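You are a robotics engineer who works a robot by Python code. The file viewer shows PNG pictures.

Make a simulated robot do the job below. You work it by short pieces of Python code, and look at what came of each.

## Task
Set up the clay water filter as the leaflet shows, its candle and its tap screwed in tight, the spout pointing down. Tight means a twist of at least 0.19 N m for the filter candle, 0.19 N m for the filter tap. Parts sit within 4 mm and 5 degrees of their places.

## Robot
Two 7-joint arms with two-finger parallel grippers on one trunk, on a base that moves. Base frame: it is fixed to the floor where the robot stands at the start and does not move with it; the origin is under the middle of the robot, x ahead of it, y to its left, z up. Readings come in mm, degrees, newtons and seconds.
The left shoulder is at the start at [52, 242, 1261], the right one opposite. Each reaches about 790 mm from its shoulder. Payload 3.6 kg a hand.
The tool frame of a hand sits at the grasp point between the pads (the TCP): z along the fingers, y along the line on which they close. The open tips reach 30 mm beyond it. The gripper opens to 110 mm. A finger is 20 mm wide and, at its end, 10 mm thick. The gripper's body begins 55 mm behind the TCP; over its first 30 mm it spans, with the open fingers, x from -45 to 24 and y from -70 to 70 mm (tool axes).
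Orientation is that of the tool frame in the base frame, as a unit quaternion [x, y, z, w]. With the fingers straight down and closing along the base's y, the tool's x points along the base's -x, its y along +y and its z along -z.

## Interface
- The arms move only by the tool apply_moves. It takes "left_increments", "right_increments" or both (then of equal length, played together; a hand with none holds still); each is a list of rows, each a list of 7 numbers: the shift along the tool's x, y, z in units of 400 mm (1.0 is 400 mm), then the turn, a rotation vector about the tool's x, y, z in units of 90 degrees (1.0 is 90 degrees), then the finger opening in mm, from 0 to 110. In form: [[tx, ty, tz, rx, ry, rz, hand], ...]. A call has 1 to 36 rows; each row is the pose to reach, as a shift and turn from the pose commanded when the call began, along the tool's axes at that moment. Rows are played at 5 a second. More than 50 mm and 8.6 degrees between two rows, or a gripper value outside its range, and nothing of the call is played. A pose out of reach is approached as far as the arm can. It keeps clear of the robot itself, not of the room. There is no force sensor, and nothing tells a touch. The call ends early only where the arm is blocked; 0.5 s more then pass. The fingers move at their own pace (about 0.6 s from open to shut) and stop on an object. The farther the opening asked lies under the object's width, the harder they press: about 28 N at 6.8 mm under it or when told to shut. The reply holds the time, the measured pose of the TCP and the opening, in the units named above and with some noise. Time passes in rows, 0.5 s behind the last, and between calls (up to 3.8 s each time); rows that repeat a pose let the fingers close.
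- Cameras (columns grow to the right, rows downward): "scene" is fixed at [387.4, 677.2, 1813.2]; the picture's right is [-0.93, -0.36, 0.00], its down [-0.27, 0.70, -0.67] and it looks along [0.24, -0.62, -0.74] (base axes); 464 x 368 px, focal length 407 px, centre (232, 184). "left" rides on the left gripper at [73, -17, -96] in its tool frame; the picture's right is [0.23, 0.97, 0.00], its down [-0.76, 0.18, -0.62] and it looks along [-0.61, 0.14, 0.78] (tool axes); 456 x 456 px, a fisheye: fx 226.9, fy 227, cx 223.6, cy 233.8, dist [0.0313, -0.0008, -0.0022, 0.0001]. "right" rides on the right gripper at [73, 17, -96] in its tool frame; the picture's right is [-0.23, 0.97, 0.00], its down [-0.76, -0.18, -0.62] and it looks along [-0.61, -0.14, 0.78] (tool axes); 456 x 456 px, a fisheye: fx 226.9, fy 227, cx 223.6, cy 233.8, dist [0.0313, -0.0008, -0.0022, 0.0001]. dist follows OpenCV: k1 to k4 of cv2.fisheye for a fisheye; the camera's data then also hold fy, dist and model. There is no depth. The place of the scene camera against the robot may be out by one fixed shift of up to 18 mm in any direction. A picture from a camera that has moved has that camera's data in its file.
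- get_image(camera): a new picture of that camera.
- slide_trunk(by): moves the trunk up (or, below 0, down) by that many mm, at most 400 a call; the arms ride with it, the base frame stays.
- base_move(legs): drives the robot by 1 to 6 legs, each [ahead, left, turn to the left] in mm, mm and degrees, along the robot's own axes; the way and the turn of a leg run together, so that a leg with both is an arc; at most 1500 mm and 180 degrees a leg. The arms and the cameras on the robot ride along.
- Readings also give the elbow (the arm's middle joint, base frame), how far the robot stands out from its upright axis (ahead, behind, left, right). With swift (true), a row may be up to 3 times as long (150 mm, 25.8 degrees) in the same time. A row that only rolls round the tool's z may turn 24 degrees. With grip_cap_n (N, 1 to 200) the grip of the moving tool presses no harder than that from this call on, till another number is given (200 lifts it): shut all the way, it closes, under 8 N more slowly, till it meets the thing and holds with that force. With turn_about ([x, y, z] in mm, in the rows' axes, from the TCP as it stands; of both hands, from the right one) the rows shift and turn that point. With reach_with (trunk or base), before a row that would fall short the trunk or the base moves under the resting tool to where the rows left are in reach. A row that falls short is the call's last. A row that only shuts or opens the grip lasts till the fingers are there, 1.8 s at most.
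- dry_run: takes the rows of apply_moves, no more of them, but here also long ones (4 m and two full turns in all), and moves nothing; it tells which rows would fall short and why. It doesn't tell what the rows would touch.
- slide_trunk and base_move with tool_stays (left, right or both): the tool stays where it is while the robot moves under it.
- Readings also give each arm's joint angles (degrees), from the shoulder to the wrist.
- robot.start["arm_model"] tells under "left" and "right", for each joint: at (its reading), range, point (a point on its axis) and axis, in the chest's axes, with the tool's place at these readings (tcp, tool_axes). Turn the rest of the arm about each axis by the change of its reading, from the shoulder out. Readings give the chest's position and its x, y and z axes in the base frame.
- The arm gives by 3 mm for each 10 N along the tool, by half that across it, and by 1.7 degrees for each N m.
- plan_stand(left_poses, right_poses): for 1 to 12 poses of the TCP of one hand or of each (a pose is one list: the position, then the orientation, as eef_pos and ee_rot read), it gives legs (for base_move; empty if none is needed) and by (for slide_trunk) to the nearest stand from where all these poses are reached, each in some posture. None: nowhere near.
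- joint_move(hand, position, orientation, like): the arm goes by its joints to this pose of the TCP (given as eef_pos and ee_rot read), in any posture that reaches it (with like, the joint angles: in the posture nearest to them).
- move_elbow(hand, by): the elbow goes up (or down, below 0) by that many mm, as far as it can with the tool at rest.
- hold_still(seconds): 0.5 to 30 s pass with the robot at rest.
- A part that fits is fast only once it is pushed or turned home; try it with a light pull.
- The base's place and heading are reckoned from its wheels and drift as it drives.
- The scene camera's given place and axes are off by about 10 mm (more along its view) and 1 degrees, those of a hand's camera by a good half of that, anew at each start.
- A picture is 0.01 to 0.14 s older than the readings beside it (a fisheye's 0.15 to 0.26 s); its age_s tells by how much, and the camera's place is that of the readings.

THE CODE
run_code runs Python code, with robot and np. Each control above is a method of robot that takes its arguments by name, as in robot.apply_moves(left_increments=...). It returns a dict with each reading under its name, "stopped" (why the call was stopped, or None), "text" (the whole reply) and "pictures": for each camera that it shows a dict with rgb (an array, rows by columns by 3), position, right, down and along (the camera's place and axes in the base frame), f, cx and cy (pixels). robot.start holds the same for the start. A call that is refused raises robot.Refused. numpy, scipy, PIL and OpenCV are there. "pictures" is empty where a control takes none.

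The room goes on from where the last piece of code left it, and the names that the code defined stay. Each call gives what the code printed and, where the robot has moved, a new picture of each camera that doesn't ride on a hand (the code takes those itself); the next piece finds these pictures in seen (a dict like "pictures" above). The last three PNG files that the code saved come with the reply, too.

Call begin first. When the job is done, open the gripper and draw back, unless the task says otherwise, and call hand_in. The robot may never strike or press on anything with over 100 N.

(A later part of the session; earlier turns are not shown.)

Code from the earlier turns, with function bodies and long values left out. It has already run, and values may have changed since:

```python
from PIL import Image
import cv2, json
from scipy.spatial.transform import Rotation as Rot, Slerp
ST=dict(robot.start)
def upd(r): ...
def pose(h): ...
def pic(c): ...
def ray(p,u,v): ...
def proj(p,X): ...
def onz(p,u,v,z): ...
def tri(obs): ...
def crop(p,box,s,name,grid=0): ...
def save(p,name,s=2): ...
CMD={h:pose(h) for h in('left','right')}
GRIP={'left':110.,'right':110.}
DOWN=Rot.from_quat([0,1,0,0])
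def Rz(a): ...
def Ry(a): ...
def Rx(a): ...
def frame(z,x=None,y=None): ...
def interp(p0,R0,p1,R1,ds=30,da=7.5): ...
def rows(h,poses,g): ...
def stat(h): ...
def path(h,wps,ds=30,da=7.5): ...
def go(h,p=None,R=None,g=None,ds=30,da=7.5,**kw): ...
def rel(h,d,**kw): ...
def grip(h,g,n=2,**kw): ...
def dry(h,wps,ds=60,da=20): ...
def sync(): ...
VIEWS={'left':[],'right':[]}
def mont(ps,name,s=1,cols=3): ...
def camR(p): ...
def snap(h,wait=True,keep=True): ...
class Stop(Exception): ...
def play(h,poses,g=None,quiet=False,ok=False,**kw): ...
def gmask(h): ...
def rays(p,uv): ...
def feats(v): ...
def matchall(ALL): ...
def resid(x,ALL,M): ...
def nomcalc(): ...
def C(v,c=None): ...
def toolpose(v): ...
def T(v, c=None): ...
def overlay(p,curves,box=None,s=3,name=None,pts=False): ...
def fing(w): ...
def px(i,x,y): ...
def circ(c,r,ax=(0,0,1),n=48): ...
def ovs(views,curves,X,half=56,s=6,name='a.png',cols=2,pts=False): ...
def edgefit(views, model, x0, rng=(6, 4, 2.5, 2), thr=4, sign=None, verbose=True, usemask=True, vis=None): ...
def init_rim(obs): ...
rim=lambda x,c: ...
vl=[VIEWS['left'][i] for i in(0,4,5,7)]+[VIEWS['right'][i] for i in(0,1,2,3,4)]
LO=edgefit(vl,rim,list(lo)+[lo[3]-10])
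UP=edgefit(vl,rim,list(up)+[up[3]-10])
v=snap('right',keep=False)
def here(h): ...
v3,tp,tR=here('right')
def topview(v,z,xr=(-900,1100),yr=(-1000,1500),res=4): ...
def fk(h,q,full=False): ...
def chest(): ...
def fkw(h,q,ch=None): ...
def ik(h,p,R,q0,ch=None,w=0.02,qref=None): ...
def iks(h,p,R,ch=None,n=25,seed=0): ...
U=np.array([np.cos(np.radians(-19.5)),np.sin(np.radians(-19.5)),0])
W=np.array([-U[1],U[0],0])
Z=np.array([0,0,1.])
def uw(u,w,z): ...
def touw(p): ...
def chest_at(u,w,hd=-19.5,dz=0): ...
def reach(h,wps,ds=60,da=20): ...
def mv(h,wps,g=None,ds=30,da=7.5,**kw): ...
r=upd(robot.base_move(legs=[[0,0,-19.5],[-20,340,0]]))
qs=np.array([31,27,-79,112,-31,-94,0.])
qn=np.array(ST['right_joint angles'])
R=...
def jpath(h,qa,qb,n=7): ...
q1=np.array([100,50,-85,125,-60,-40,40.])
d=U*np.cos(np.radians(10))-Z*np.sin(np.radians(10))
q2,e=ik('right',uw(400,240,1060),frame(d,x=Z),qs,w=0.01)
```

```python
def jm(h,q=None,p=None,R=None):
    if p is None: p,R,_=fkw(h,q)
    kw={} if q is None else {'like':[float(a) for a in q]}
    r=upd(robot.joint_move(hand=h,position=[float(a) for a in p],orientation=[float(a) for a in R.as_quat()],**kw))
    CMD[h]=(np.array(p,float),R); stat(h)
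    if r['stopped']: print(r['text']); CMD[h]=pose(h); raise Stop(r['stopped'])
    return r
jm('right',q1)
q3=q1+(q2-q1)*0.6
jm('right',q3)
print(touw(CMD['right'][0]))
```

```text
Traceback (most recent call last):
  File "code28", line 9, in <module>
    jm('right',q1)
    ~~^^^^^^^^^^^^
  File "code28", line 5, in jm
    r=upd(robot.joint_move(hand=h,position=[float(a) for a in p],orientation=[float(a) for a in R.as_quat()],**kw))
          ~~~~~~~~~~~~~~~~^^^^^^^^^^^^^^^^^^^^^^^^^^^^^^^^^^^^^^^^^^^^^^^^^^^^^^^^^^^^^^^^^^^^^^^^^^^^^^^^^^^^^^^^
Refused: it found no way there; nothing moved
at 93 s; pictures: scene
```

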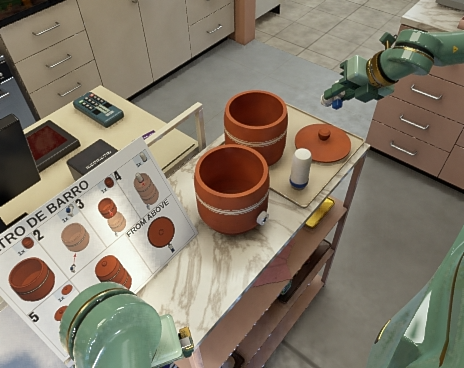

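```python
def tryjm(h,q):
    try: jm(h,q); return True
    except robot.Refused as e: print('refused',np.round(q),e); return False
q1=np.array([85,45,-85,105,-70,-35,40.])
jpath('right',qn,q1)
if min(fkw('right',qn+(q1-qn)*t)[0][2] for t in np.linspace(0,1,9))>1200: tryjm('right',q1)
```

```text
tcp [ 449.3   54.3 1260.1] dir [ 65.6   0.2 -75.5] wrist [ 324.6   53.9 1403.5] elbow [ 144.  -169.7 1368.3]
 tcp [ 476.4  119.8 1249.8] dir [ 65.7  27.8 -70.1] wrist [ 351.5   66.8 1382.9] elbow [ 172.7 -159.7 1359.7]
 tcp [ 492.4  184.6 1248.3] dir [ 61.   54.6 -57.5] wrist [ 376.5   80.8 1357.3] elbow [ 200.6 -148.8 1343.7]
 tcp [ 502.5  238.6 1258. ] dir [ 54.6  75.4 -36.4] wrist [ 398.6   95.2 1327. ] elbow [ 226.  -137.2 1320.6]
 tcp [ 513.1  272.8 1276. ] dir [50.4 85.9 -8.6] wrist [ 417.2  109.5 1292.2] elbow [ 247.2 -124.9 1290.9]
 tcp [ 529.   281.2 1294. ] dir [51.3 83.2 21.3] wrist [ 431.5  123.2 1253.4] elbow [ 262.6 -112.  1255.7]
 tcp [ 550.3  262.7 1300.7] dir [57.5 66.8 47.2] wrist [ 441.1  135.7 1210.9] elbow [ 271.   -98.6 1216.3]
refused [ 85.  45. -85. 105. -70. -35.  40.] it found no way there; nothing moved
at 93 s; pictures: scene
```

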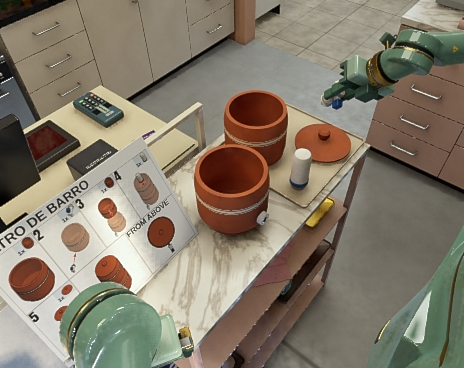

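```python
for t in (0.25,0.5,0.85,1.0):
    if not tryjm('right',qn+(q1-qn)*t): break
```

```text
right pos [ 507.8  -18.7 1247.4] err [-0.9 -0.7 -0.3] rot err [-0.2 -0.1 -0.1] grip 20.9 J [129, 60, -108, 120, -111, 56, 74] t 94.1
right pos [ 552.4   59.6 1259.1] err [ 0.   1.3 -0.3] rot err [0.2 0.1 0. ] grip 20.9 J [112, 55, -98, 115, -98, 28, 63] t 95.4
refused [ 94.  48. -90. 108. -78. -17.  47.] it found no way there; nothing moved
at 95 s; pictures: scene
```

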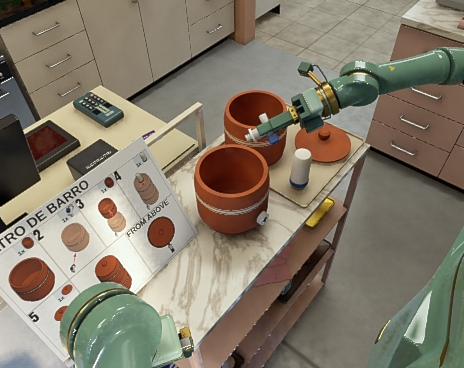

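```python
qa=np.array(ST['right_joint angles'])
def jrows(h,qs_,n=8):
    out=[]
    for a,b in zip(qs_[:-1],qs_[1:]):
        for t in np.linspace(0,1,n+1)[1:]:
            p,R,_=fkw(h,a+(b-a)*t); out.append((p,R))
    return out
q4=np.array([70,40,-85,120,-45,-70,10.])
jpath('right',qa,q4)
wps=jrows('right',[qa,q4],12)
print(reach('right',wps))
```

```text
tcp [ 500.3  241.7 1261. ] dir [ 54.5  75.5 -36.4] wrist [ 396.6   98.2 1330. ] elbow [ 227.3 -136.2 1314.6]
 tcp [ 484.1  283.4 1261.7] dir [ 45.2  87.5 -17.5] wrist [ 398.2  117.2 1294.9] elbow [ 242.6 -127.1 1293. ]
 tcp [ 471.8  309.4 1268.6] dir [40.2 91.5  4.3] wrist [ 395.4  135.6 1260.3] elbow [ 255.1 -117.6 1268.3]
 tcp [ 466.9  319.3 1276. ] dir [41.2 87.3 25.9] wrist [ 388.6  153.4 1226.7] elbow [ 264.1 -107.7 1241.2]
 tcp [ 469.6  314.7 1277.8] dir [48.3 75.9 43.6] wrist [ 377.9  170.5 1194.8] elbow [ 269.2  -97.4 1212.1]
 tcp [ 477.   298.5 1268.9] dir [59.6 58.8 54.6] wrist [ 363.7  186.7 1165. ] elbow [ 270.   -86.8 1181.6]
 tcp [ 484.3  274.5 1247.2] dir [72.4 38.1 57.4] wrist [ 346.6  202.1 1137.9] elbow [ 266.4  -75.8 1150.4]
True
at 95 s; pictures: scene
```

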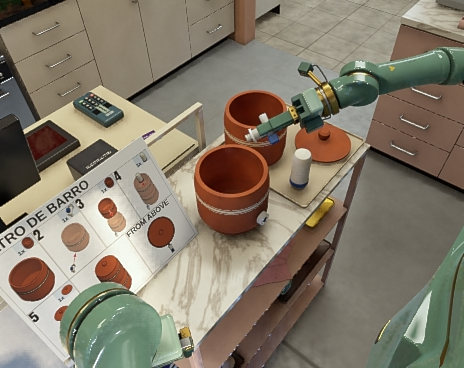

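```python
mv('right',wps)
print(touw(np.array(ST['right_elbow'])), ST['chest position'])
```

```text
right pos [ 549.    95.6 1246.8] err [ 0.9 -1.5 -0.4] rot err [0.  0.1 0.3] grip 20.9 J [19, -1, -19, 120, -152, 11, 31] t 98.7
[135.1 115.2 960.2] [126.7, 320.1, 1258.9]
at 99 s; pictures: scene
```

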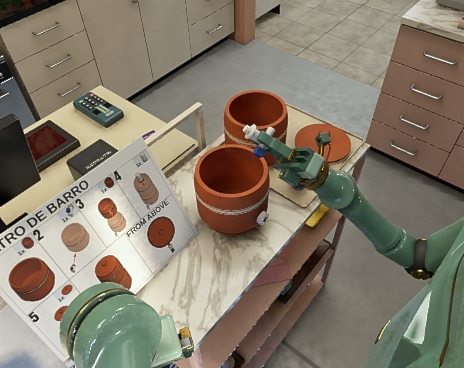

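```python
qa=np.array(ST['right_joint angles'])
p,R=CMD['right']; print(touw(p),touw(R.apply([100,0,0])),touw(R.apply([0,0,100])))
def swing(R,d):
    z=R.apply([0,0,1]); d=np.array(d)/np.linalg.norm(d); ax=np.cross(z,d); s=np.linalg.norm(ax)
    return Rot.from_rotvec(ax/max(s,1e-9)*np.arctan2(s,z@d))*R
Rh=swing(R,U)
for wps in ([(uw(400,250,1080),Rh),(uw(390,260,975),Rh)],):
    print(reach('right',wps))
    q=qa
    for p_,R_ in path('right',wps):
        q,e=ik('right',p_,R_,q,w=0.05); print(q.round(),round(e,1))
```

```text
[ 484.3  274.5 1247.2] [ 10.1 -88.3  45.9] [72.4 38.1 57.4]
right hand would fall short: row 1, 2, 3, 4, 5, 6 (row 1: the arm would meet the robot's body; short by 24.0 mm and 5.0 degrees; another posture of the arm reaches the last pose; with reach_with the robot looks for a place from which the rows are in reach)
False
[  12.   -6.  -18.  124. -158.   16.   28.] 0.0
[   6.  -12.  -17.  127. -164.   20.   26.] 0.0
[  -2.  -19.  -15.  130. -164.   23.   17.] 0.0
[  -8.  -23.  -15.  131. -164.   23.   12.] 5.3
[ -13.  -23.  -16.  132. -164.   20.   13.] 16.2
[ -18.  -23.  -16.  132. -164.   17.   14.] 26.9
[ -23.  -23.  -16.  132. -164.   15.   15.] 37.5
[ -24.  -23.  -16.  128. -164.   11.   16.] 28.6
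[ -25.  -23.  -16.  125. -164.    7.   18.] 20.4
[ -25.  -23.  -15.  121. -164.    3.   20.] 12.8
[ -25.  -23.  -16.  117. -122.   -3.  -19.] 1.8
at 99 s; pictures: scene
```

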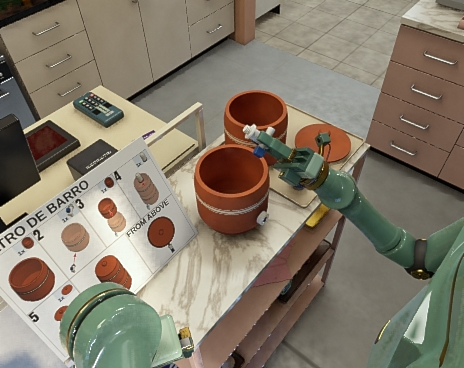

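```python
for qq in ([45,30,-65,130,70,70,-130],[45,30,-65,130,-30,-75,-60],[40,25,-55,130,0,40,-90],[40,20,-45,125,-90,-45,0]):
    print(qq); jpath('right',qa,np.array(qq,float),5)
```

```text
[45, 30, -65, 130, 70, 70, -130]
 tcp [ 484.6  275.6 1248.3] dir [72.5 38.3 57.2] wrist [ 346.9  202.8 1139.4] elbow [135.2 116.5 961.7]
 tcp [ 390.   375.2 1263.4] dir [30. 78. 55.] wrist [ 332.9  227.1 1158.9] elbow [165.1  79.8 974.5]
 tcp [ 267.6  372.1 1293.6] dir [-24.7  68.   69. ] wrist [ 314.5  242.9 1162.4] elbow [190.7  42.8 993.7]
 tcp [ 262.8  296.9 1333.9] dir [-17.5  26.2  94.9] wrist [ 296.1  247.2 1153.5] elbow [ 210.4    5.9 1018.4]
 tcp [ 381.2  267.7 1295.2] dir [53.3 15.2 83.2] wrist [ 279.8  238.9 1137. ] elbow [ 223.1  -30.5 1047.4]
[45, 30, -65, 130, -30, -75, -60]
 tcp [ 484.6  275.6 1248.3] dir [72.5 38.3 57.2] wrist [ 346.9  202.8 1139.4] elbow [135.2 116.5 961.7]
 tcp [ 426.8  295.6 1309.2] dir [49.4 36.1 79.1] wrist [ 332.9  227.1 1158.9] elbow [165.1  79.8 974.5]
 tcp [ 407.5  292.3 1320.7] dir [49.  26.  83.2] wrist [ 314.5  242.9 1162.5] elbow [190.7  42.8 993.7]
 tcp [ 426.   289.4 1285.7] dir [68.4 22.2 69.5] wrist [ 296.1  247.2 1153.6] elbow [ 210.4    5.9 1018.4]
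 tcp [ 451.6  281.6 1206.4] dir [90.4 22.5 36.4] wrist [ 279.8  238.9 1137.1] elbow [ 223.1  -30.5 1047.4]
[40, 25, -55, 130, 0, 40, -90]
 tcp [ 484.6  275.6 1248.3] dir [72.5 38.3 57.2] wrist [ 346.9  202.8 1139.4] elbow [135.2 116.5 961.7]
 tcp [ 425.1  348.7 1265.8] dir [47.3 67.5 56.7] wrist [ 335.2  220.5 1158. ] elbow [159.6  85.5 971.5]
 tcp [ 339.5  387.8 1275.4] dir [10.2 81.2 57.5] wrist [ 320.2  233.5 1166.1] elbow [181.3  54.4 985.9]
 tcp [ 265.1  379.5 1288.3] dir [-20.6  73.4  64.7] wrist [ 304.1  240.  1165.2] elbow [ 199.3   23.2 1004.4]
 tcp [ 239.8  344.5 1308.1] dir [-25.8  55.5  79.1] wrist [ 288.8  239.  1157.7] elbow [ 213.    -7.7 1026.3]
[40, 20, -45, 125, -90, -45, 0]
 tcp [ 484.6  275.6 1248.3] dir [72.5 38.3 57.2] wrist [ 346.9  202.8 1139.4] elbow [135.2 116.5 961.7]
 tcp [ 448.3  286.2 1300.1] dir [55.1 37.8 74.4] wrist [ 343.7  214.4 1158.6] elbow [160.2  91.2 971.5]
 tcp [ 418.1  284.7 1333.2] dir [42.  32.2 84.8] wrist [ 338.4  223.6 1171.9] elbow [183.2  65.8 985.2]
 tcp [ 401.   275.3 1351. ] dir [36.3 24.1 90. ] wrist [ 332.2  229.5 1179.9] elbow [ 203.4   40.4 1002.3]
 tcp [ 398.8  261.8 1356.3] dir [38.3 15.9 91. ] wrist [ 326.1  231.6 1183.3] elbow [ 220.4   15.2 1022.5]
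at 99 s; pictures: none, as the robot has not moved
```

```python
for qq in ([45,30,-65,130,-30,-75,-60],[45,30,-65,125,70,70,-130],[40,20,-45,125,-90,-45,0],[35,20,-55,118,20,30,-110]):
    if tryjm('right',np.array(qq,float)): break
print(touw(CMD['right'][0]),touw(np.array(ST['right_elbow'])))
```

```text
refused [ 45.  30. -65. 130. -30. -75. -60.] it found no way there; nothing moved
refused [  45.   30.  -65.  125.   70.   70. -130.] it found no way there; nothing moved
refused [ 40.  20. -45. 125. -90. -45.   0.] it found no way there; nothing moved
refused [  35.   20.  -55.  118.   20.   30. -110.] it found no way there; nothing moved
[ 484.3  274.5 1247.2] [135.1 115.2 960.2]
at 99 s; pictures: scene
```

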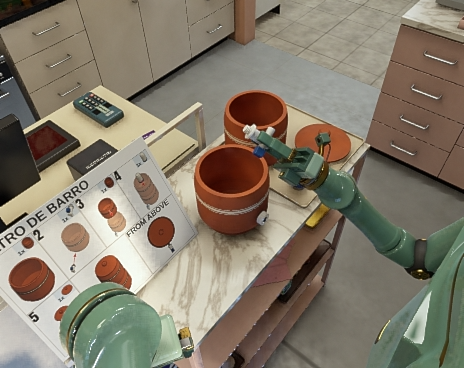

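```python
Q=[qa,np.array([25,10,-35,108,-120,30,0.]),np.array([28,18,-50,100,-60,35,-50.]),np.array([30,20,-55,100,0,35,-90.]),np.array([33,22,-58,112,70,50,-120.])]
for a,b in zip(Q[:-1],Q[1:]): jpath('right',a,b,3)
wps=jrows('right',Q,6); print(reach('right',wps))
```

```text
tcp [ 484.6  275.6 1248.3] dir [72.5 38.3 57.2] wrist [ 346.9  202.8 1139.4] elbow [135.2 116.5 961.7]
 tcp [ 484.1  348.1 1183.9] dir [66.2 65.5 36.4] wrist [ 358.4  223.6 1114.7] elbow [148.1  90.7 966.4]
 tcp [ 459.8  398.9 1109.8] dir [49.  86.  14.4] wrist [ 366.7  235.5 1082.2] elbow [159.6  64.8 973.5]
 tcp [ 459.8  398.9 1109.8] dir [49.  86.  14.4] wrist [ 366.7  235.5 1082.2] elbow [159.6  64.8 973.5]
 tcp [ 413.3  425.  1079. ] dir [26.5 95.1 15.7] wrist [ 363.   244.2 1049. ] elbow [163.8  46.1 978.6]
 tcp [ 380.9  427.3 1057.9] dir [12.8 96.2 24.1] wrist [ 356.6  244.5 1012.1] elbow [167.   27.3 984.6]
 tcp [ 380.9  427.3 1057.9] dir [12.8 96.2 24.1] wrist [ 356.6  244.5 1012.1] elbow [167.   27.3 984.6]
 tcp [ 383.1  413.9 1093.4] dir [15.8 88.1 44.6] wrist [ 353.1  246.5 1008.6] elbow [170.4  22.8 987.6]
 tcp [ 404.   393.5 1114.1] dir [28.7 76.6 57.5] wrist [ 349.4  248.  1004.7] elbow [173.7  18.2 990.7]
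 tcp [ 404.   393.5 1114.1] dir [28.7 76.6 57.5] wrist [ 349.4  248.  1004.7] elbow [173.7  18.2 990.7]
 tcp [ 420.2  351.5 1171.7] dir [43.9 51.4 73.7] wrist [ 336.7  253.8 1031.6] elbow [179.5  13.4 995.5]
 tcp [ 453.1  316.5 1180.8] dir [69.3 31.  65.1] wrist [ 321.4  257.7 1057.1] elbow [ 185.     8.6 1000.4]
True
at 99 s; pictures: scene
```

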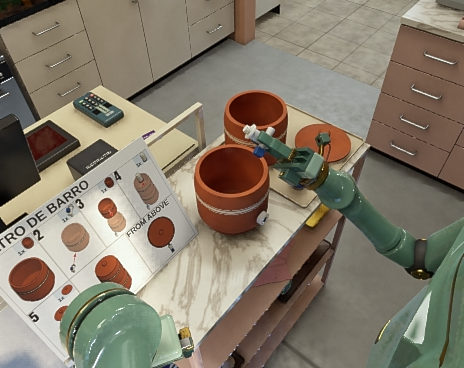

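```python
Q=[qa,np.array([38,10,-30,112,-120,30,0.]),np.array([48,18,-42,108,-60,35,-50.]),np.array([48,22,-50,108,0,35,-90.]),np.array([45,25,-58,115,70,50,-120.])]
for a,b in zip(Q[:-1],Q[1:]): jpath('right',a,b,2)
for a,b in zip(Q[:-1],Q[1:]):
    mv('right',jrows('right',[a,b],6)); print(touw(np.array(ST['right_elbow'])))
```

```text
tcp [ 484.6  275.6 1248.3] dir [72.5 38.3 57.2] wrist [ 346.9  202.8 1139.4] elbow [135.2 116.5 961.7]
 tcp [ 480.7  369.4 1253.2] dir [46.  81.8 34.5] wrist [ 393.4  213.9 1187.5] elbow [ 221.1   62.8 1010.5]
 tcp [ 480.7  369.4 1253.2] dir [46.  81.8 34.5] wrist [ 393.4  213.9 1187.5] elbow [ 221.1   62.8 1010.5]
 tcp [ 407.8  397.4 1270. ] dir [-0.2 91.3 40.8] wrist [ 408.1  224.  1192.4] elbow [ 253.8   24.8 1049.8]
 tcp [ 407.8  397.4 1270. ] dir [-0.2 91.3 40.8] wrist [ 408.1  224.  1192.4] elbow [ 253.8   24.8 1049.8]
 tcp [ 400.1  364.6 1291.8] dir [ 1.1 70.6 70.9] wrist [ 398.1  230.6 1157.1] elbow [ 248.2    6.4 1051.6]
 tcp [ 400.1  364.6 1291.8] dir [ 1.1 70.6 70.9] wrist [ 398.1  230.6 1157.1] elbow [ 248.2    6.4 1051.6]
 tcp [ 449.5  304.8 1275.7] dir [52.2 32.2 79. ] wrist [ 350.3  243.7 1125.5] elbow [ 231.7   -6.9 1041.9]
right pos [ 575.9  188.  1251.4] err [-0.5  0.2 -1.8] rot err [-0.1  0.1 -0. ] grip 20.9 J [44, 18, -39, 112, -124, 19, 17] t 100.4
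[ 240.7   20.8 1034.4]
right pos [ 517.3  238.5 1270.3] err [0.3 0.  0. ] rot err [ 0.3  0.3 -0.3] grip 20.9 J [46, 16, -39, 108, -67, 37, -46] t 102.0
[ 250.    36.1 1038.1]
right pos [ 498.5  210.  1290.5] err [-0.3 -0.2 -1.7] rot err [ 0.2  0.1 -0.1] grip 20.9 J [34, 5, -29, 108, -53, 43, -51] t 103.7
[202.9  87.6 996. ]
right pos [ 524.7  137.3 1276. ] err [-0.7  0.1 -0. ] rot err [ 0.2 -0.   0.1] grip 20.9 J [19, -7, -23, 115, -30, 16, -23] t 106.4
[130.3 151.8 962.8]
at 106 s; pictures: scene
```

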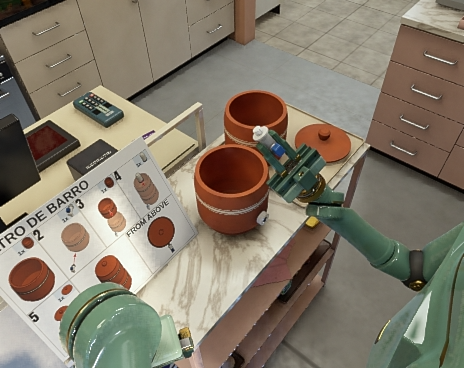

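```python
r=upd(robot.move_elbow(hand='right',by=100)); print(r['stopped']); stat('right'); print(touw(np.array(ST['right_elbow'])))
p,R=CMD['right']; Rh=swing(R,U); print(touw(Rh.apply([100,0,0])))
wps=[(uw(440,260,1150),swing(R,U*0.95+Z*0.3)),(uw(390,260,1060),Rh),(uw(390,260,975),Rh)]
print(reach('right',wps))
q=np.array(ST['right_joint angles'])
for p_,R_ in path('right',wps,60,15):
    q,e=ik('right',p_,R_,q,w=0.05); print(q.round(),round(e,1))
```

```text
None
right pos [ 525.1  137.5 1274.9] err [-0.3  0.3 -1.1] rot err [ 0.1 -0.   0. ] grip 20.9 J [47, 26, -60, 115, 71, 53, -122] t 108.5
[ 239.1  -11.6 1047.5]
[ -0.  -55.9 -82.9]
True
[  39.   25.  -59.  121.   82.   58. -138.] 0.0
[  31.   23.  -57.  125.   90.   66. -153.] 0.0
[  25.   20.  -55.  127.   94.   75. -165.] 0.0
[  19.   21.  -57.  130.   95.   79. -170.] 0.0
[  32.   29.  -77.  131.   92.  105. -172.] 2.3
[  31.   29.  -80.  124.   89.  103. -164.] 0.0
[  30.   29.  -83.  117.   87.  101. -156.] 0.0
at 109 s; pictures: scene
```

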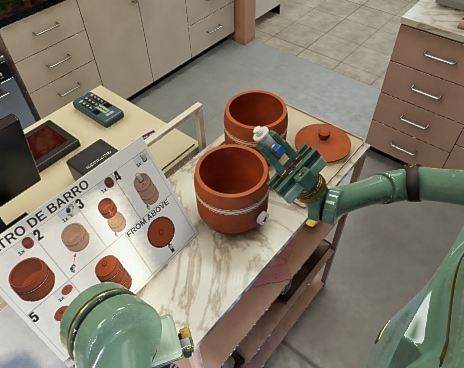

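```python
Rup=frame(U,x=Z)
wps=[(uw(430,260,1170),swing(R,U*0.95+Z*0.3)*Rz(60)),(uw(380,260,1070),Rh*Rz(120)),(uw(385,260,975),Rup)]
mv('right',wps)
print(touw(np.array(ST['right_elbow'])))
v,tp,tR=here('right'); print(touw(tp))
SK=np.array([551.5,80.9,974.7])
overlay(C(v),[circ(SK,19,U),circ(LO[:3],LO[3])],None,2,'a.png')
```

```text
right hand would fall short: row 7, 8, 9 (row 7: the arm would meet the robot's body; short by 19.0 mm and 10.0 degrees; another posture of the arm reaches the last pose; with reach_with the robot looks for a place from which the rows are in reach)
Traceback (most recent call last):
  File "code39", line 4, in <module>
    mv('right',wps)
    ~~^^^^^^^^^^^^^
  File "code25", line 8, in mv
    if not reach(h,wps): raise Stop('dry run')
                         ^^^^^^^^^^^^^^^^^^^^^
Stop: dry run
at 109 s; pictures: scene
```

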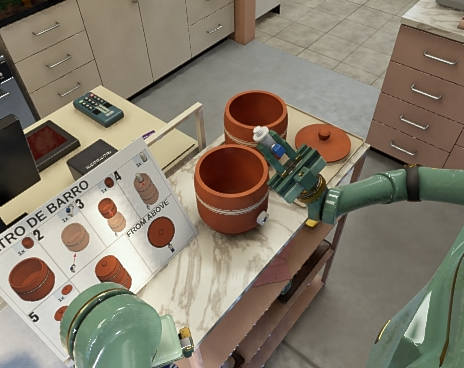

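```python
Rdn=frame(U,x=-Z)
wps=[(uw(440,260,1160),swing(R,U*0.95+Z*0.3)*Rz(20)),(uw(395,260,1070),Rdn),(uw(395,260,975),Rdn)]
mv('right',wps)
print(touw(np.array(ST['right_elbow'])))
v,tp,tR=here('right'); print(touw(tp))
SK=np.array([551.5,80.9,974.7])
overlay(C(v),[circ(SK,19,U),circ(LO[:3],LO[3])],None,2,'a.png')
```

```text
right pos [459.8 112.2 976.4] err [ 0.7 -1.   1.4] rot err [-0.2  0.   0.2] grip 20.9 J [9, 22, -59, 117, 88, 74, -121] t 112.0
[ 67.1   3.3 956.8]
true [458.6 113.2 976.6] rot vs cmd [-0.2 -0.   0.2]
[394.5 259.8 976.6]
at 112 s; pictures: scene, a.png
```

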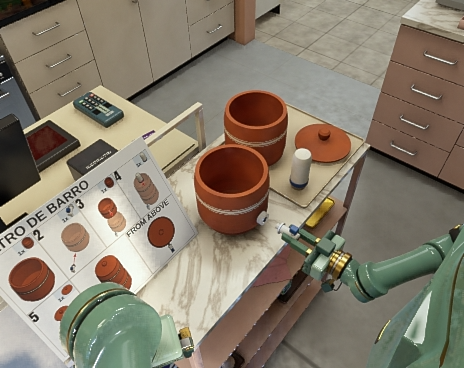

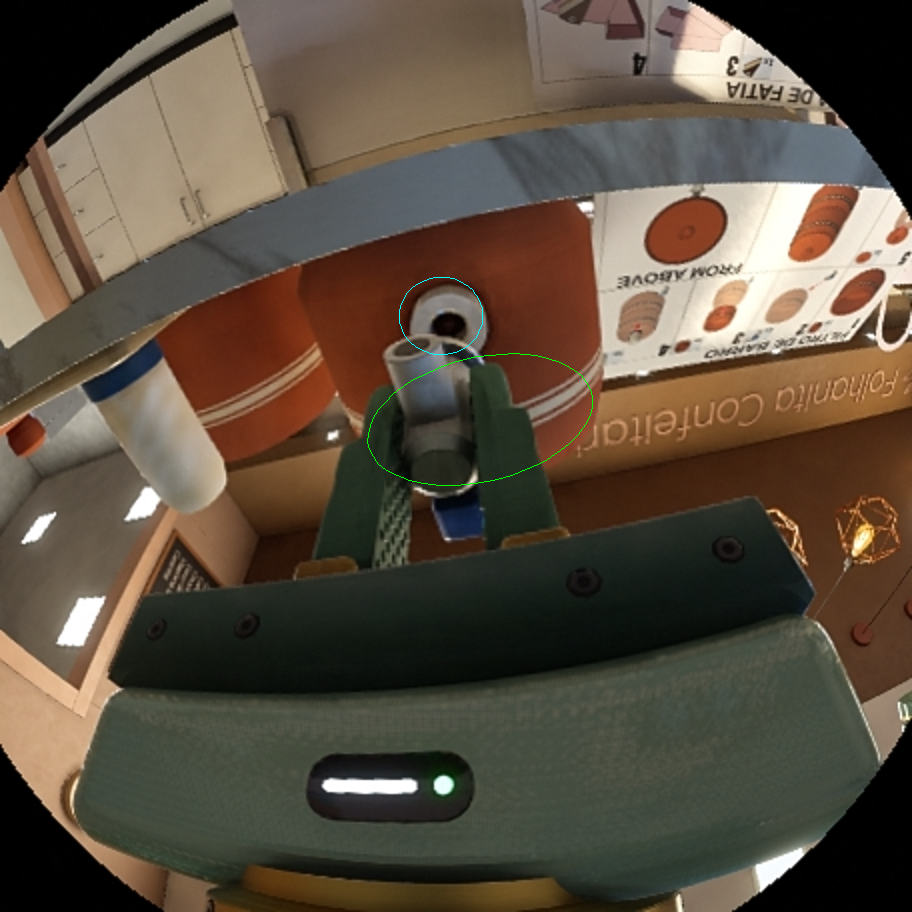

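```python
V2=[v]
def side(tilt,az=-90):
    # tool leaning by tilt toward azimuth az (table frame), camera behind/below
    return Rz(-19.5+az)*Ry(-tilt)*DOWN
print(stat('left'))
for wp in [[(uw(440,480,1200),side(15,-50))],[(uw(470,400,1130),side(20,-70))],[(uw(450,420,1040),side(35,-75))]]:
    mv('left',wp); V2.append(snap('left',keep=False))
mont([overlay(C(a),[circ(SK,19,U),circ(LO[:3],LO[3])],(0,0,456,300),2) for a in V2[1:]],'a.png',cols=2,s=0.8)
```

```text
left pos [ 583.3  560.5 1247.2] err [-0.2  0.3  0. ] rot err [-0.   0.   0.2] grip 110.1 J [122, 77, -86, 112, 156, -133, 58] t 112.5
None
left pos [ 576.6  306.9 1200.2] err [1.6 1.3 0.2] rot err [-0.   0.1 -0. ] grip 110.1 J [107, 41, -82, 107, 134, -107, 52] t 114.8
left pos [ 580.1  221.9 1131.2] err [3.5 1.7 1.2] rot err [-0.1 -0.  -0.1] grip 110.1 J [92, 30, -77, 98, 120, -99, 28] t 116.6
left pos [ 566.8  246.2 1040.5] err [2.4 0.5 0.5] rot err [-0.  -0.2  0.2] grip 110.1 J [70, 41, -69, 108, 102, -77, 8] t 118.6
at 119 s; pictures: scene, a.png
```

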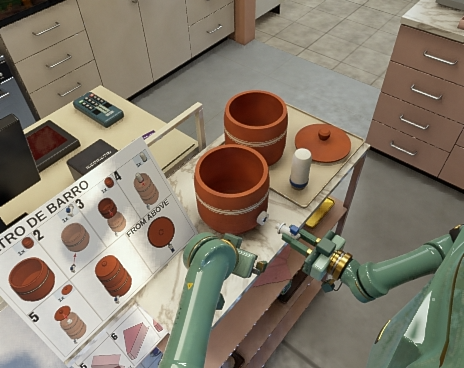

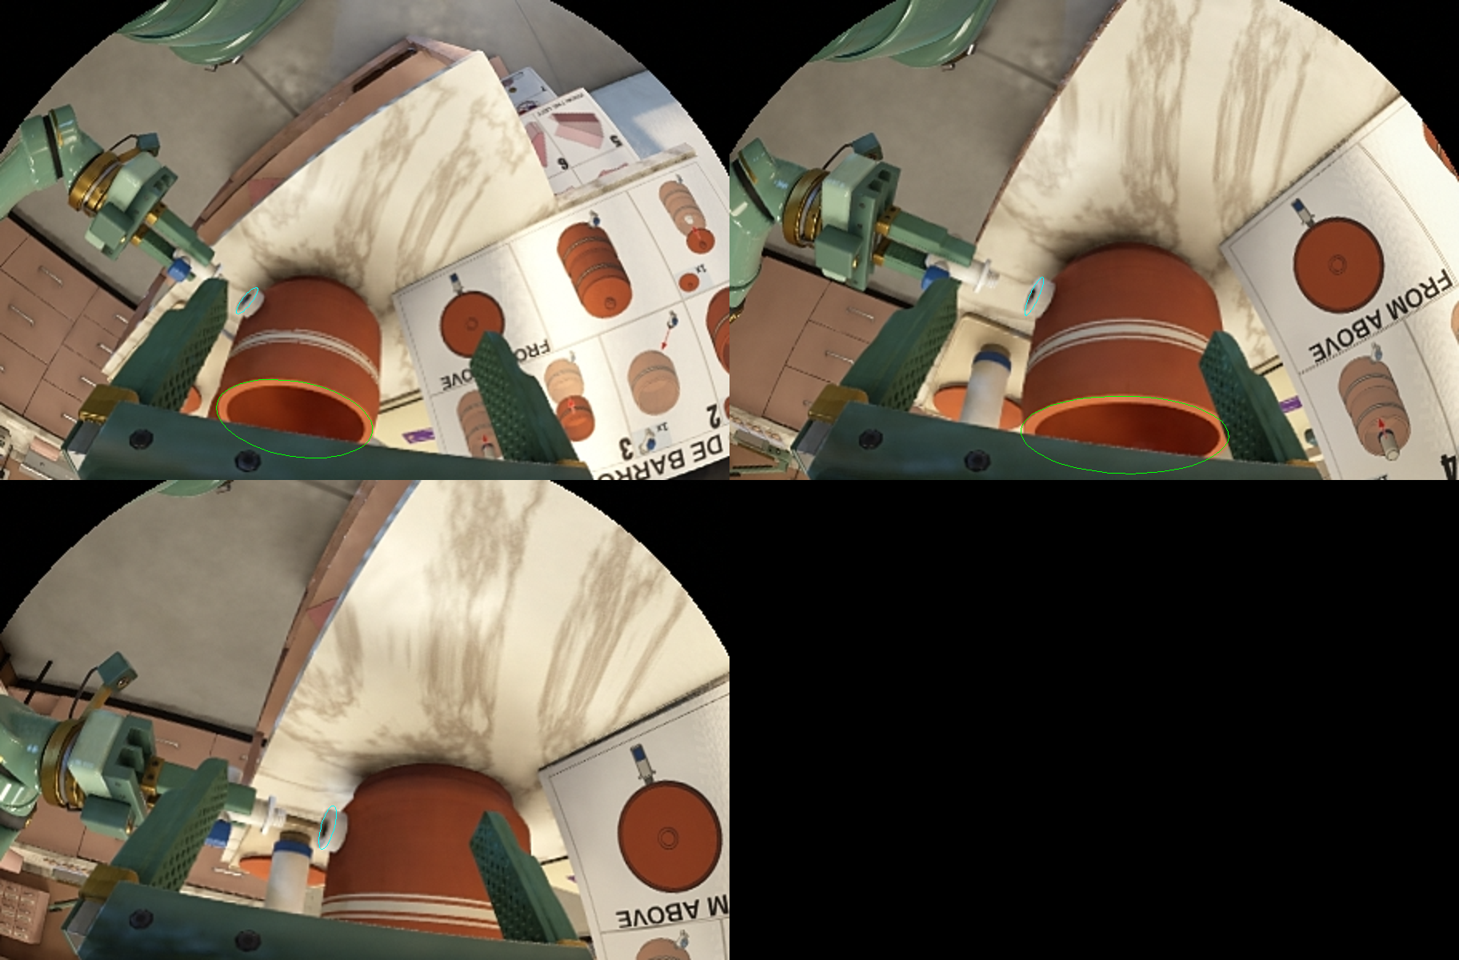

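```python
mv('left',[(uw(455,385,1012),side(42,-80))],g=80); LS=[snap('left',keep=False)]
def rollposes(h,ang,adv=0,step=15,p0=None,R0=None):
    if p0 is None: p0,R0=CMD[h]
    n=max(1,int(np.ceil(abs(ang)/step))); z=R0.apply([0,0,1])
    return [(p0+z*adv*i/n,R0*Rz(ang*i/n)) for i in range(1,n+1)]
RS=[V2[0]]
for k in range(3):
    ps=rollposes('right',90)
    if not reach('right',[ps[2],ps[-1]]): break
    play('right',ps); RS.append(snap('right',keep=False)); LS.append(snap('left',wait=False,keep=False))
    print(touw(toolpose(RS[-1])[0]),touw(np.array(ST['right_elbow'])))
ovs([C(a) for a in RS],[circ(SK,19,U)],SK,40,8,'a.png',2)
ovs([C(a) for a in LS],[circ(SK,19,U)],SK-U*30,56,6,'b.png',2)
```

```text
left pos [ 559.2  212.8 1013.6] err [1.8 1.8 1.6] rot err [-0.  -0.2  0.2] grip 80.0 J [63, 36, -67, 103, 100, -69, -4] t 120.0
right pos [459.  112.6 975.5] err [-0.1 -0.6  0.5] rot err [-0.1 -0.2  0.1] grip 20.9 J [10, 23, -60, 116, 88, 75, -30] t 122.1
[394.3 259.  975.3] [ 69.2   1.7 962.2]
right pos [457.4 112.6 973.4] err [-1.7 -0.6 -1.6] rot err [-0.1  0.   0.2] grip 20.9 J [10, 23, -61, 116, 88, 76, 60] t 124.4
[394.7 259.7 974.4] [ 72.9   1.3 962. ]
right pos [459.  112.8 974.1] err [-0.1 -0.4 -0.9] rot err [ 0.2 -0.  -0.1] grip 20.9 J [12, 24, -62, 116, 88, 78, 150] t 126.5
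[394.3 260.6 976. ] [ 76.6   2.3 965.1]
at 127 s; pictures: scene, a.png, b.png
```

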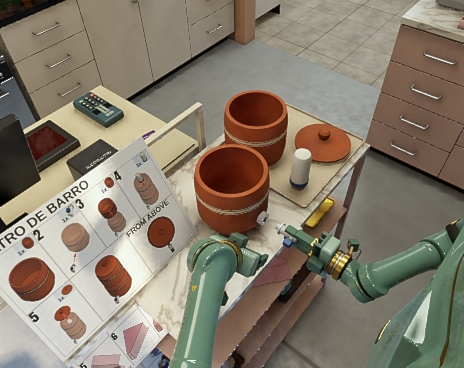

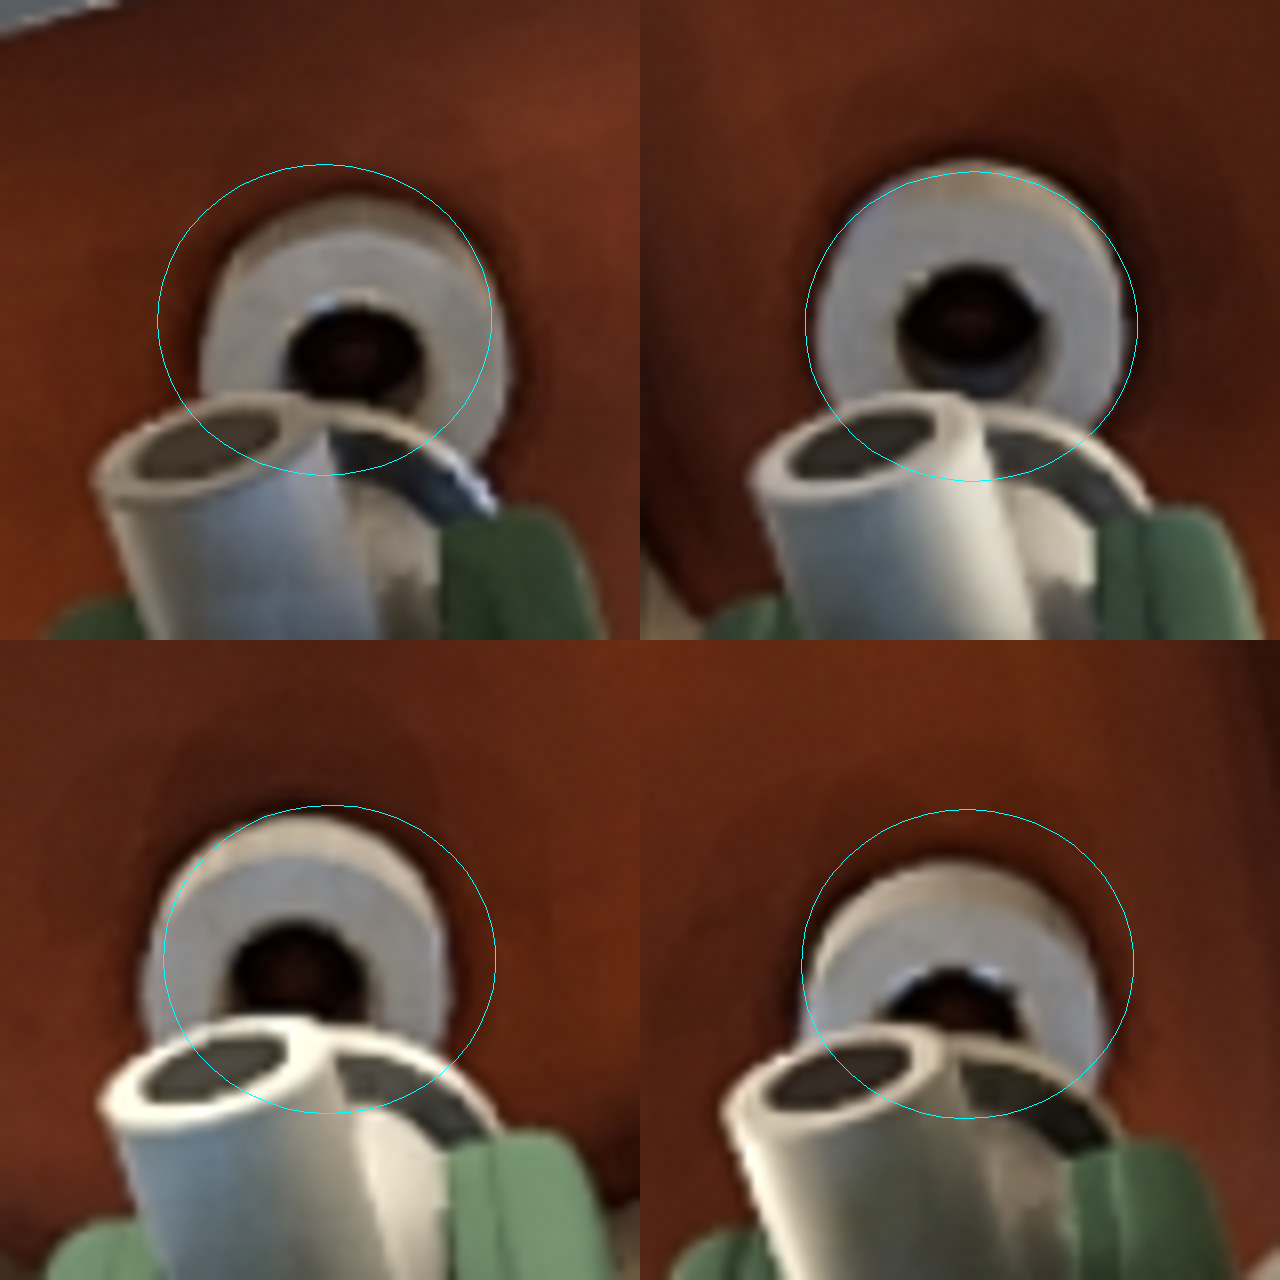

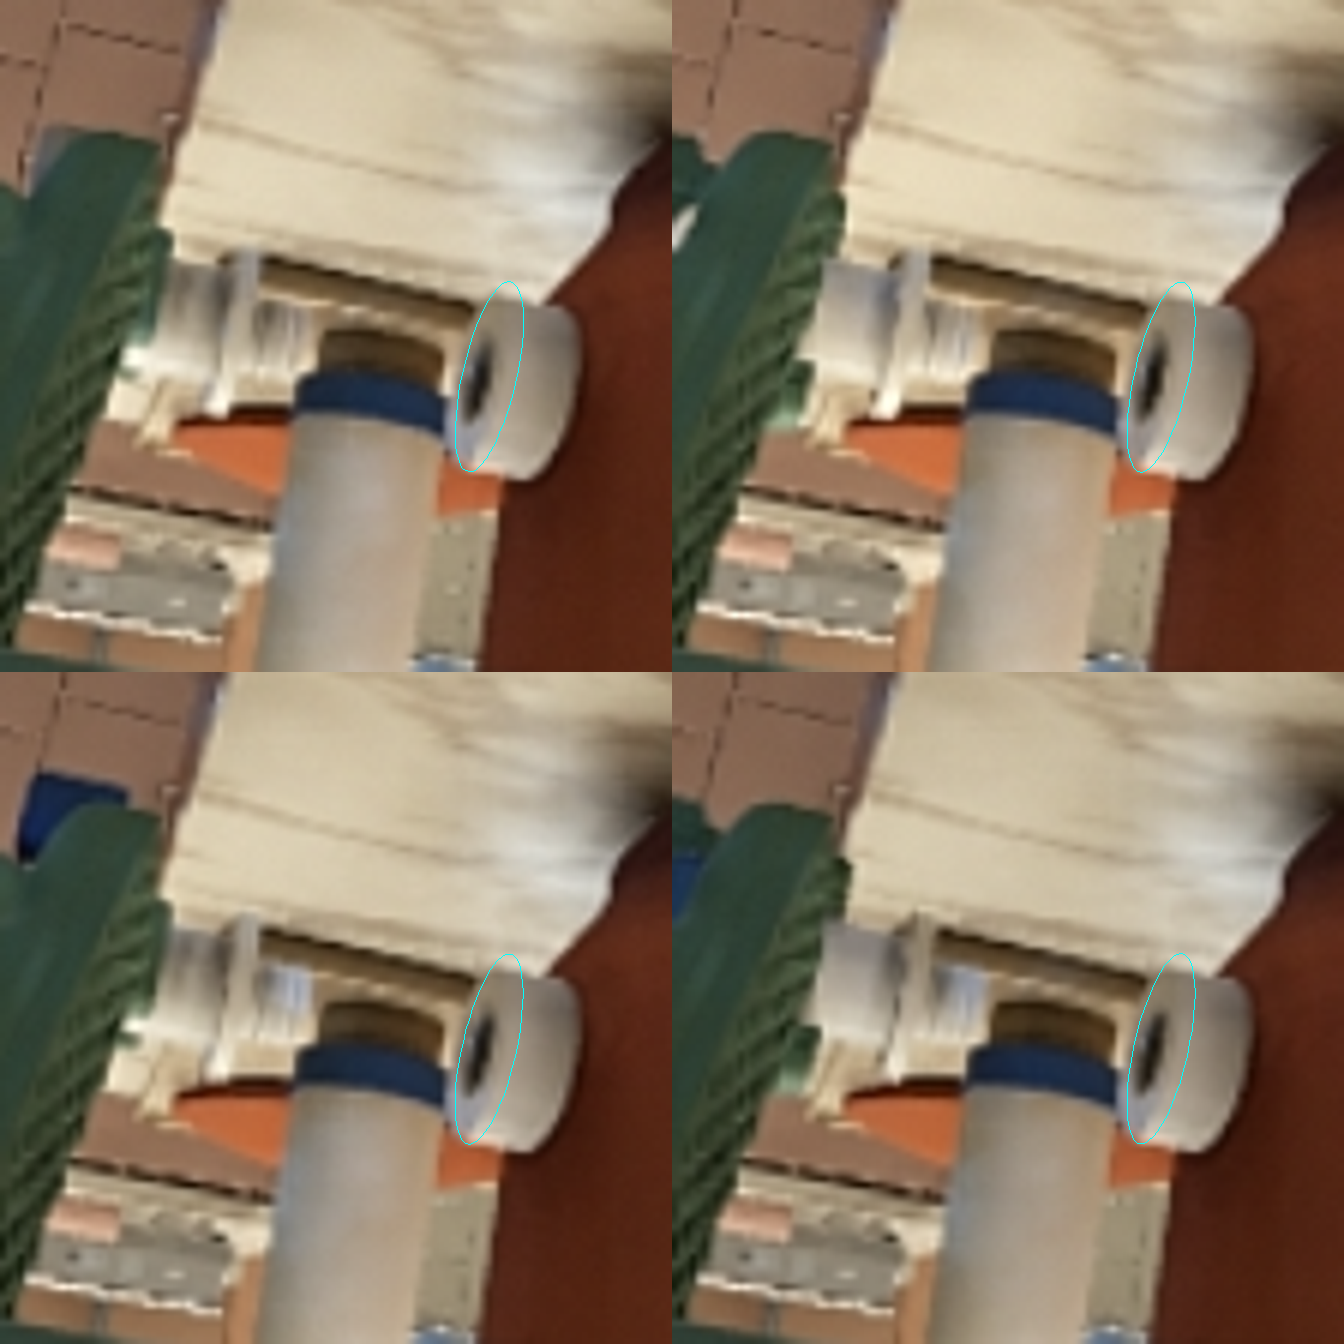

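```python
def pp(v,X,half,s,x,y):
    u,w=proj(v,X)[0].astype(int); return (v,u-half+x/s-.5,w-half+y/s-.5)
cr=[C(a) for a in RS]
S2,e=tri([pp(cr[0],SK,40,8,355,374),pp(cr[1],SK,40,8,330,341),pp(cr[2],SK,40,8,296,357),pp(cr[3],SK,40,8,311,407)]); print(touw(S2),e)
cl=[C(a) for a in LS]
o,d=ray(*pp(cl[0],SK-U*30,56,6,486,386)); X=o+d*((S2-o)@d); print('left ray nearest',touw(X))
# pot rim now, left views
LO2=edgefit(V2[1:3],lambda x,c:[circ([x[0],x[1],x[2]],89.3,n=90),circ([x[0],x[1],x[2]],79,n=90)],LO[:3]); print(touw(LO2))
LO=edgefit(vl,rim,LO); UP=edgefit(vl,rim,UP); print(touw(LO[:3]))
sv=[VIEWS['left'][0],VIEWS['left'][1],VIEWS['right'][3],VIEWS['left'][4]]
S1=edgefit(sv,lambda x,c:[circ(x[:3],8.3,U,24)],SK,rng=(2.5,2,1.5),thr=3); print('old socket',touw(S1))
ims=[]
for a,b in zip(RS,LS):
    tp,tR=toolpose(a); z=tR.apply([0,0,1])
    cs=[circ(S2,17.4,U),circ(S2,8.3,U),circ(tp+z*42,16,z),circ(tp+z*45,16,z),circ(tp+z*58,8,z)]
    u,w=proj(cl[0],SK-U*30)[0].astype(int); ims.append(overlay(C(b),cs,(u-42,w-28,u+42,w+32),8))
mont(ims,'a.png',cols=2)
ovs([C(a) for a in sv],[circ(S1,17.4,U),circ(S1,8.3,U)],S1,25,8,'b.png',2)
```

```text
[479.6 263.7 976.5] [0.4, 1.0, 0.3, 1.0]
left ray nearest [491.  266.6 978.2]
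[651.55, 48.39, 1090.61] n 112 med 0.18
[ 598.   263.1 1090.6]
[649.95, 46.25, 1090.2, 89.26, 78.89] n 962 med 0.48
[666.7, -199.33, 1088.9, 87.16, 76.98] n 650 med 0.27
[ 597.2  260.6 1090.2]
[548.98, 81.11, 976.34] n 99 med 0.26
old socket [490.4 259.7 976.3]
at 127 s; pictures: a.png, b.png
```

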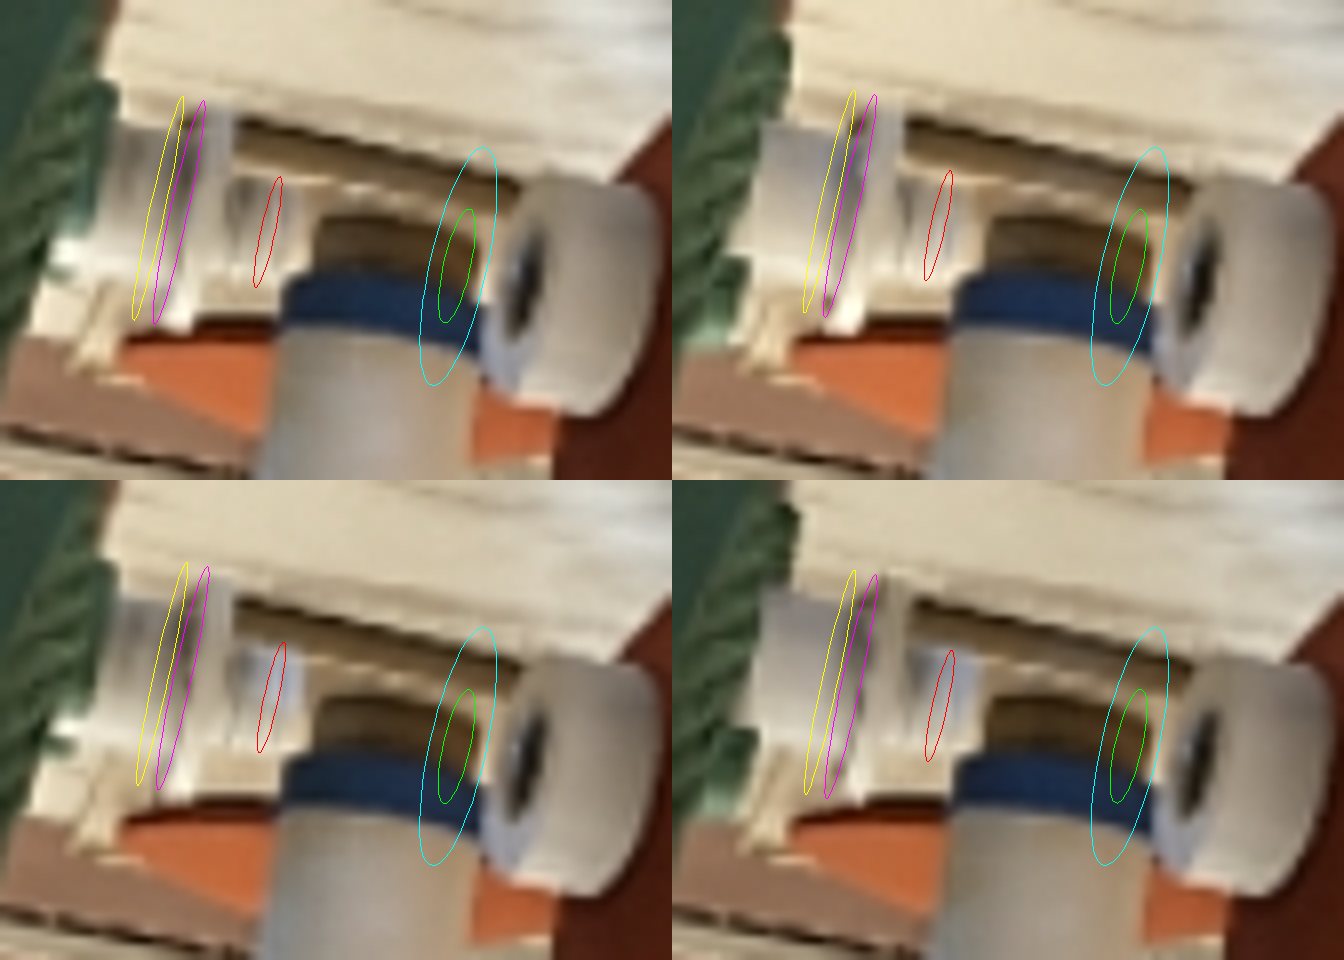

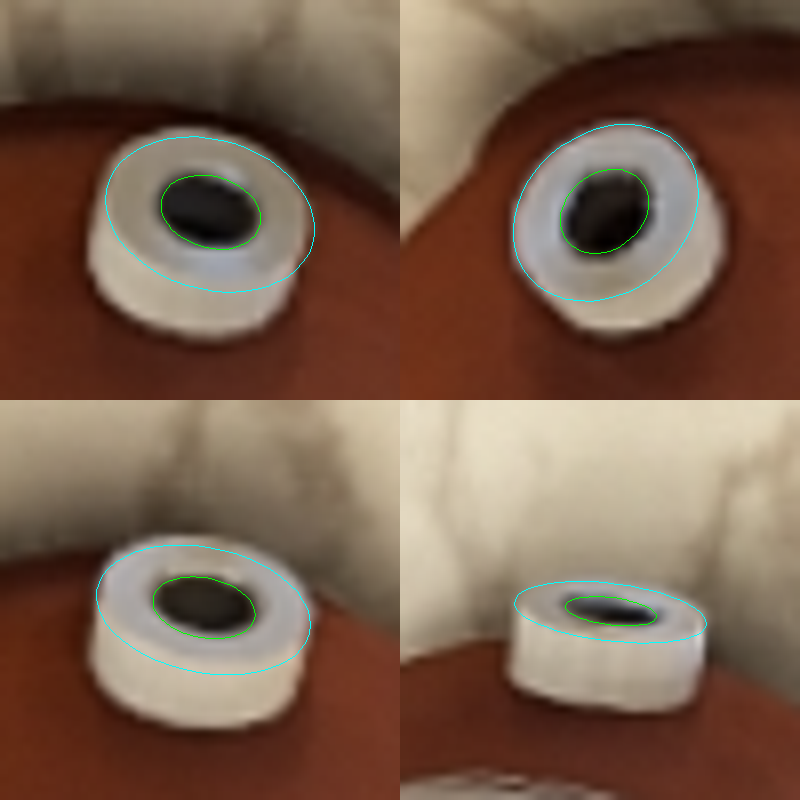

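```python
SK=uw(491,263.7,976.7)
def rect(v,c,ax,a=(-70,25),b=25,s=8,mark=True):
    # picture in the plane through the axis, facing the camera; horizontal = mm along the axis from c
    n=c-v['position']; n=n-ax*(n@ax); n/=np.linalg.norm(n); up=np.cross(ax,n); 
    if up[2]<0: up=-up
    A_,B_=np.meshgrid(np.arange(a[0],a[1],1/s),np.arange(b,-b,-1/s))
    uv=proj(v,c+A_.reshape(-1,1)*ax+B_.reshape(-1,1)*up).reshape(*A_.shape,2).astype(np.float32)
    im=cv2.remap(v['rgb'],uv[...,0],uv[...,1],cv2.INTER_CUBIC)
    if mark:
        for t in range(int(np.ceil(a[0]/5)*5),a[1],5):
            x=int((t-a[0])*s); cv2.line(im,(x,0),(x,14 if t%10==0 else 7),(0,255,255),1)
            if t%10==0: cv2.putText(im,str(t),(x-10,28),0,0.4,(0,255,255),1)
            cv2.circle(im,(x,int(b*s)),1,(0,255,0),-1)
    return im
def corr(h,target,R=None,it=2,tol=0.4):
    for i in range(it):
        v=snap(h,keep=False); tp,tR=toolpose(v); e=np.array(target)-tp
        Rn=CMD[h][1] if R is None else R*tR.inv()*CMD[h][1]
        if np.linalg.norm(e)<tol: break
        go(h,CMD[h][0]+e,Rn,quiet=True)
    v=snap(h,keep=False); tp,tR=toolpose(v); print('true uw',touw(tp),'miss',touw(tp-target)); return v
ps=rollposes('right',-310); play('right',ps)
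go('right',SK-U*67,ds=10)
vr=corr('right',SK-U*67)
vl_=snap('left',wait=False,keep=False)
Image.fromarray(rect(C(vl_),SK,U)).save('a.png'); ovs([C(vr)],[circ(SK-U*11,17.4,U)],SK,40,8,'b.png',1)
```

```text
right pos [459.3 112.8 975.5] err [ 0.2 -0.4  0.5] rot err [ 0.2  0.1 -0.2] grip 20.9 J [8, 22, -58, 116, 88, 74, -160] t 132.1
right pos [489.1 106.6 977.6] err [ 1.4 -0.4  0.9] rot err [ 0.2 -0.1  0. ] grip 20.9 J [12, 20, -57, 113, 92, 72, -160] t 133.1
true uw [422.5 262.8 976.5] miss [-1.5 -0.9 -0.2]
at 136 s; pictures: scene, a.png, b.png
```

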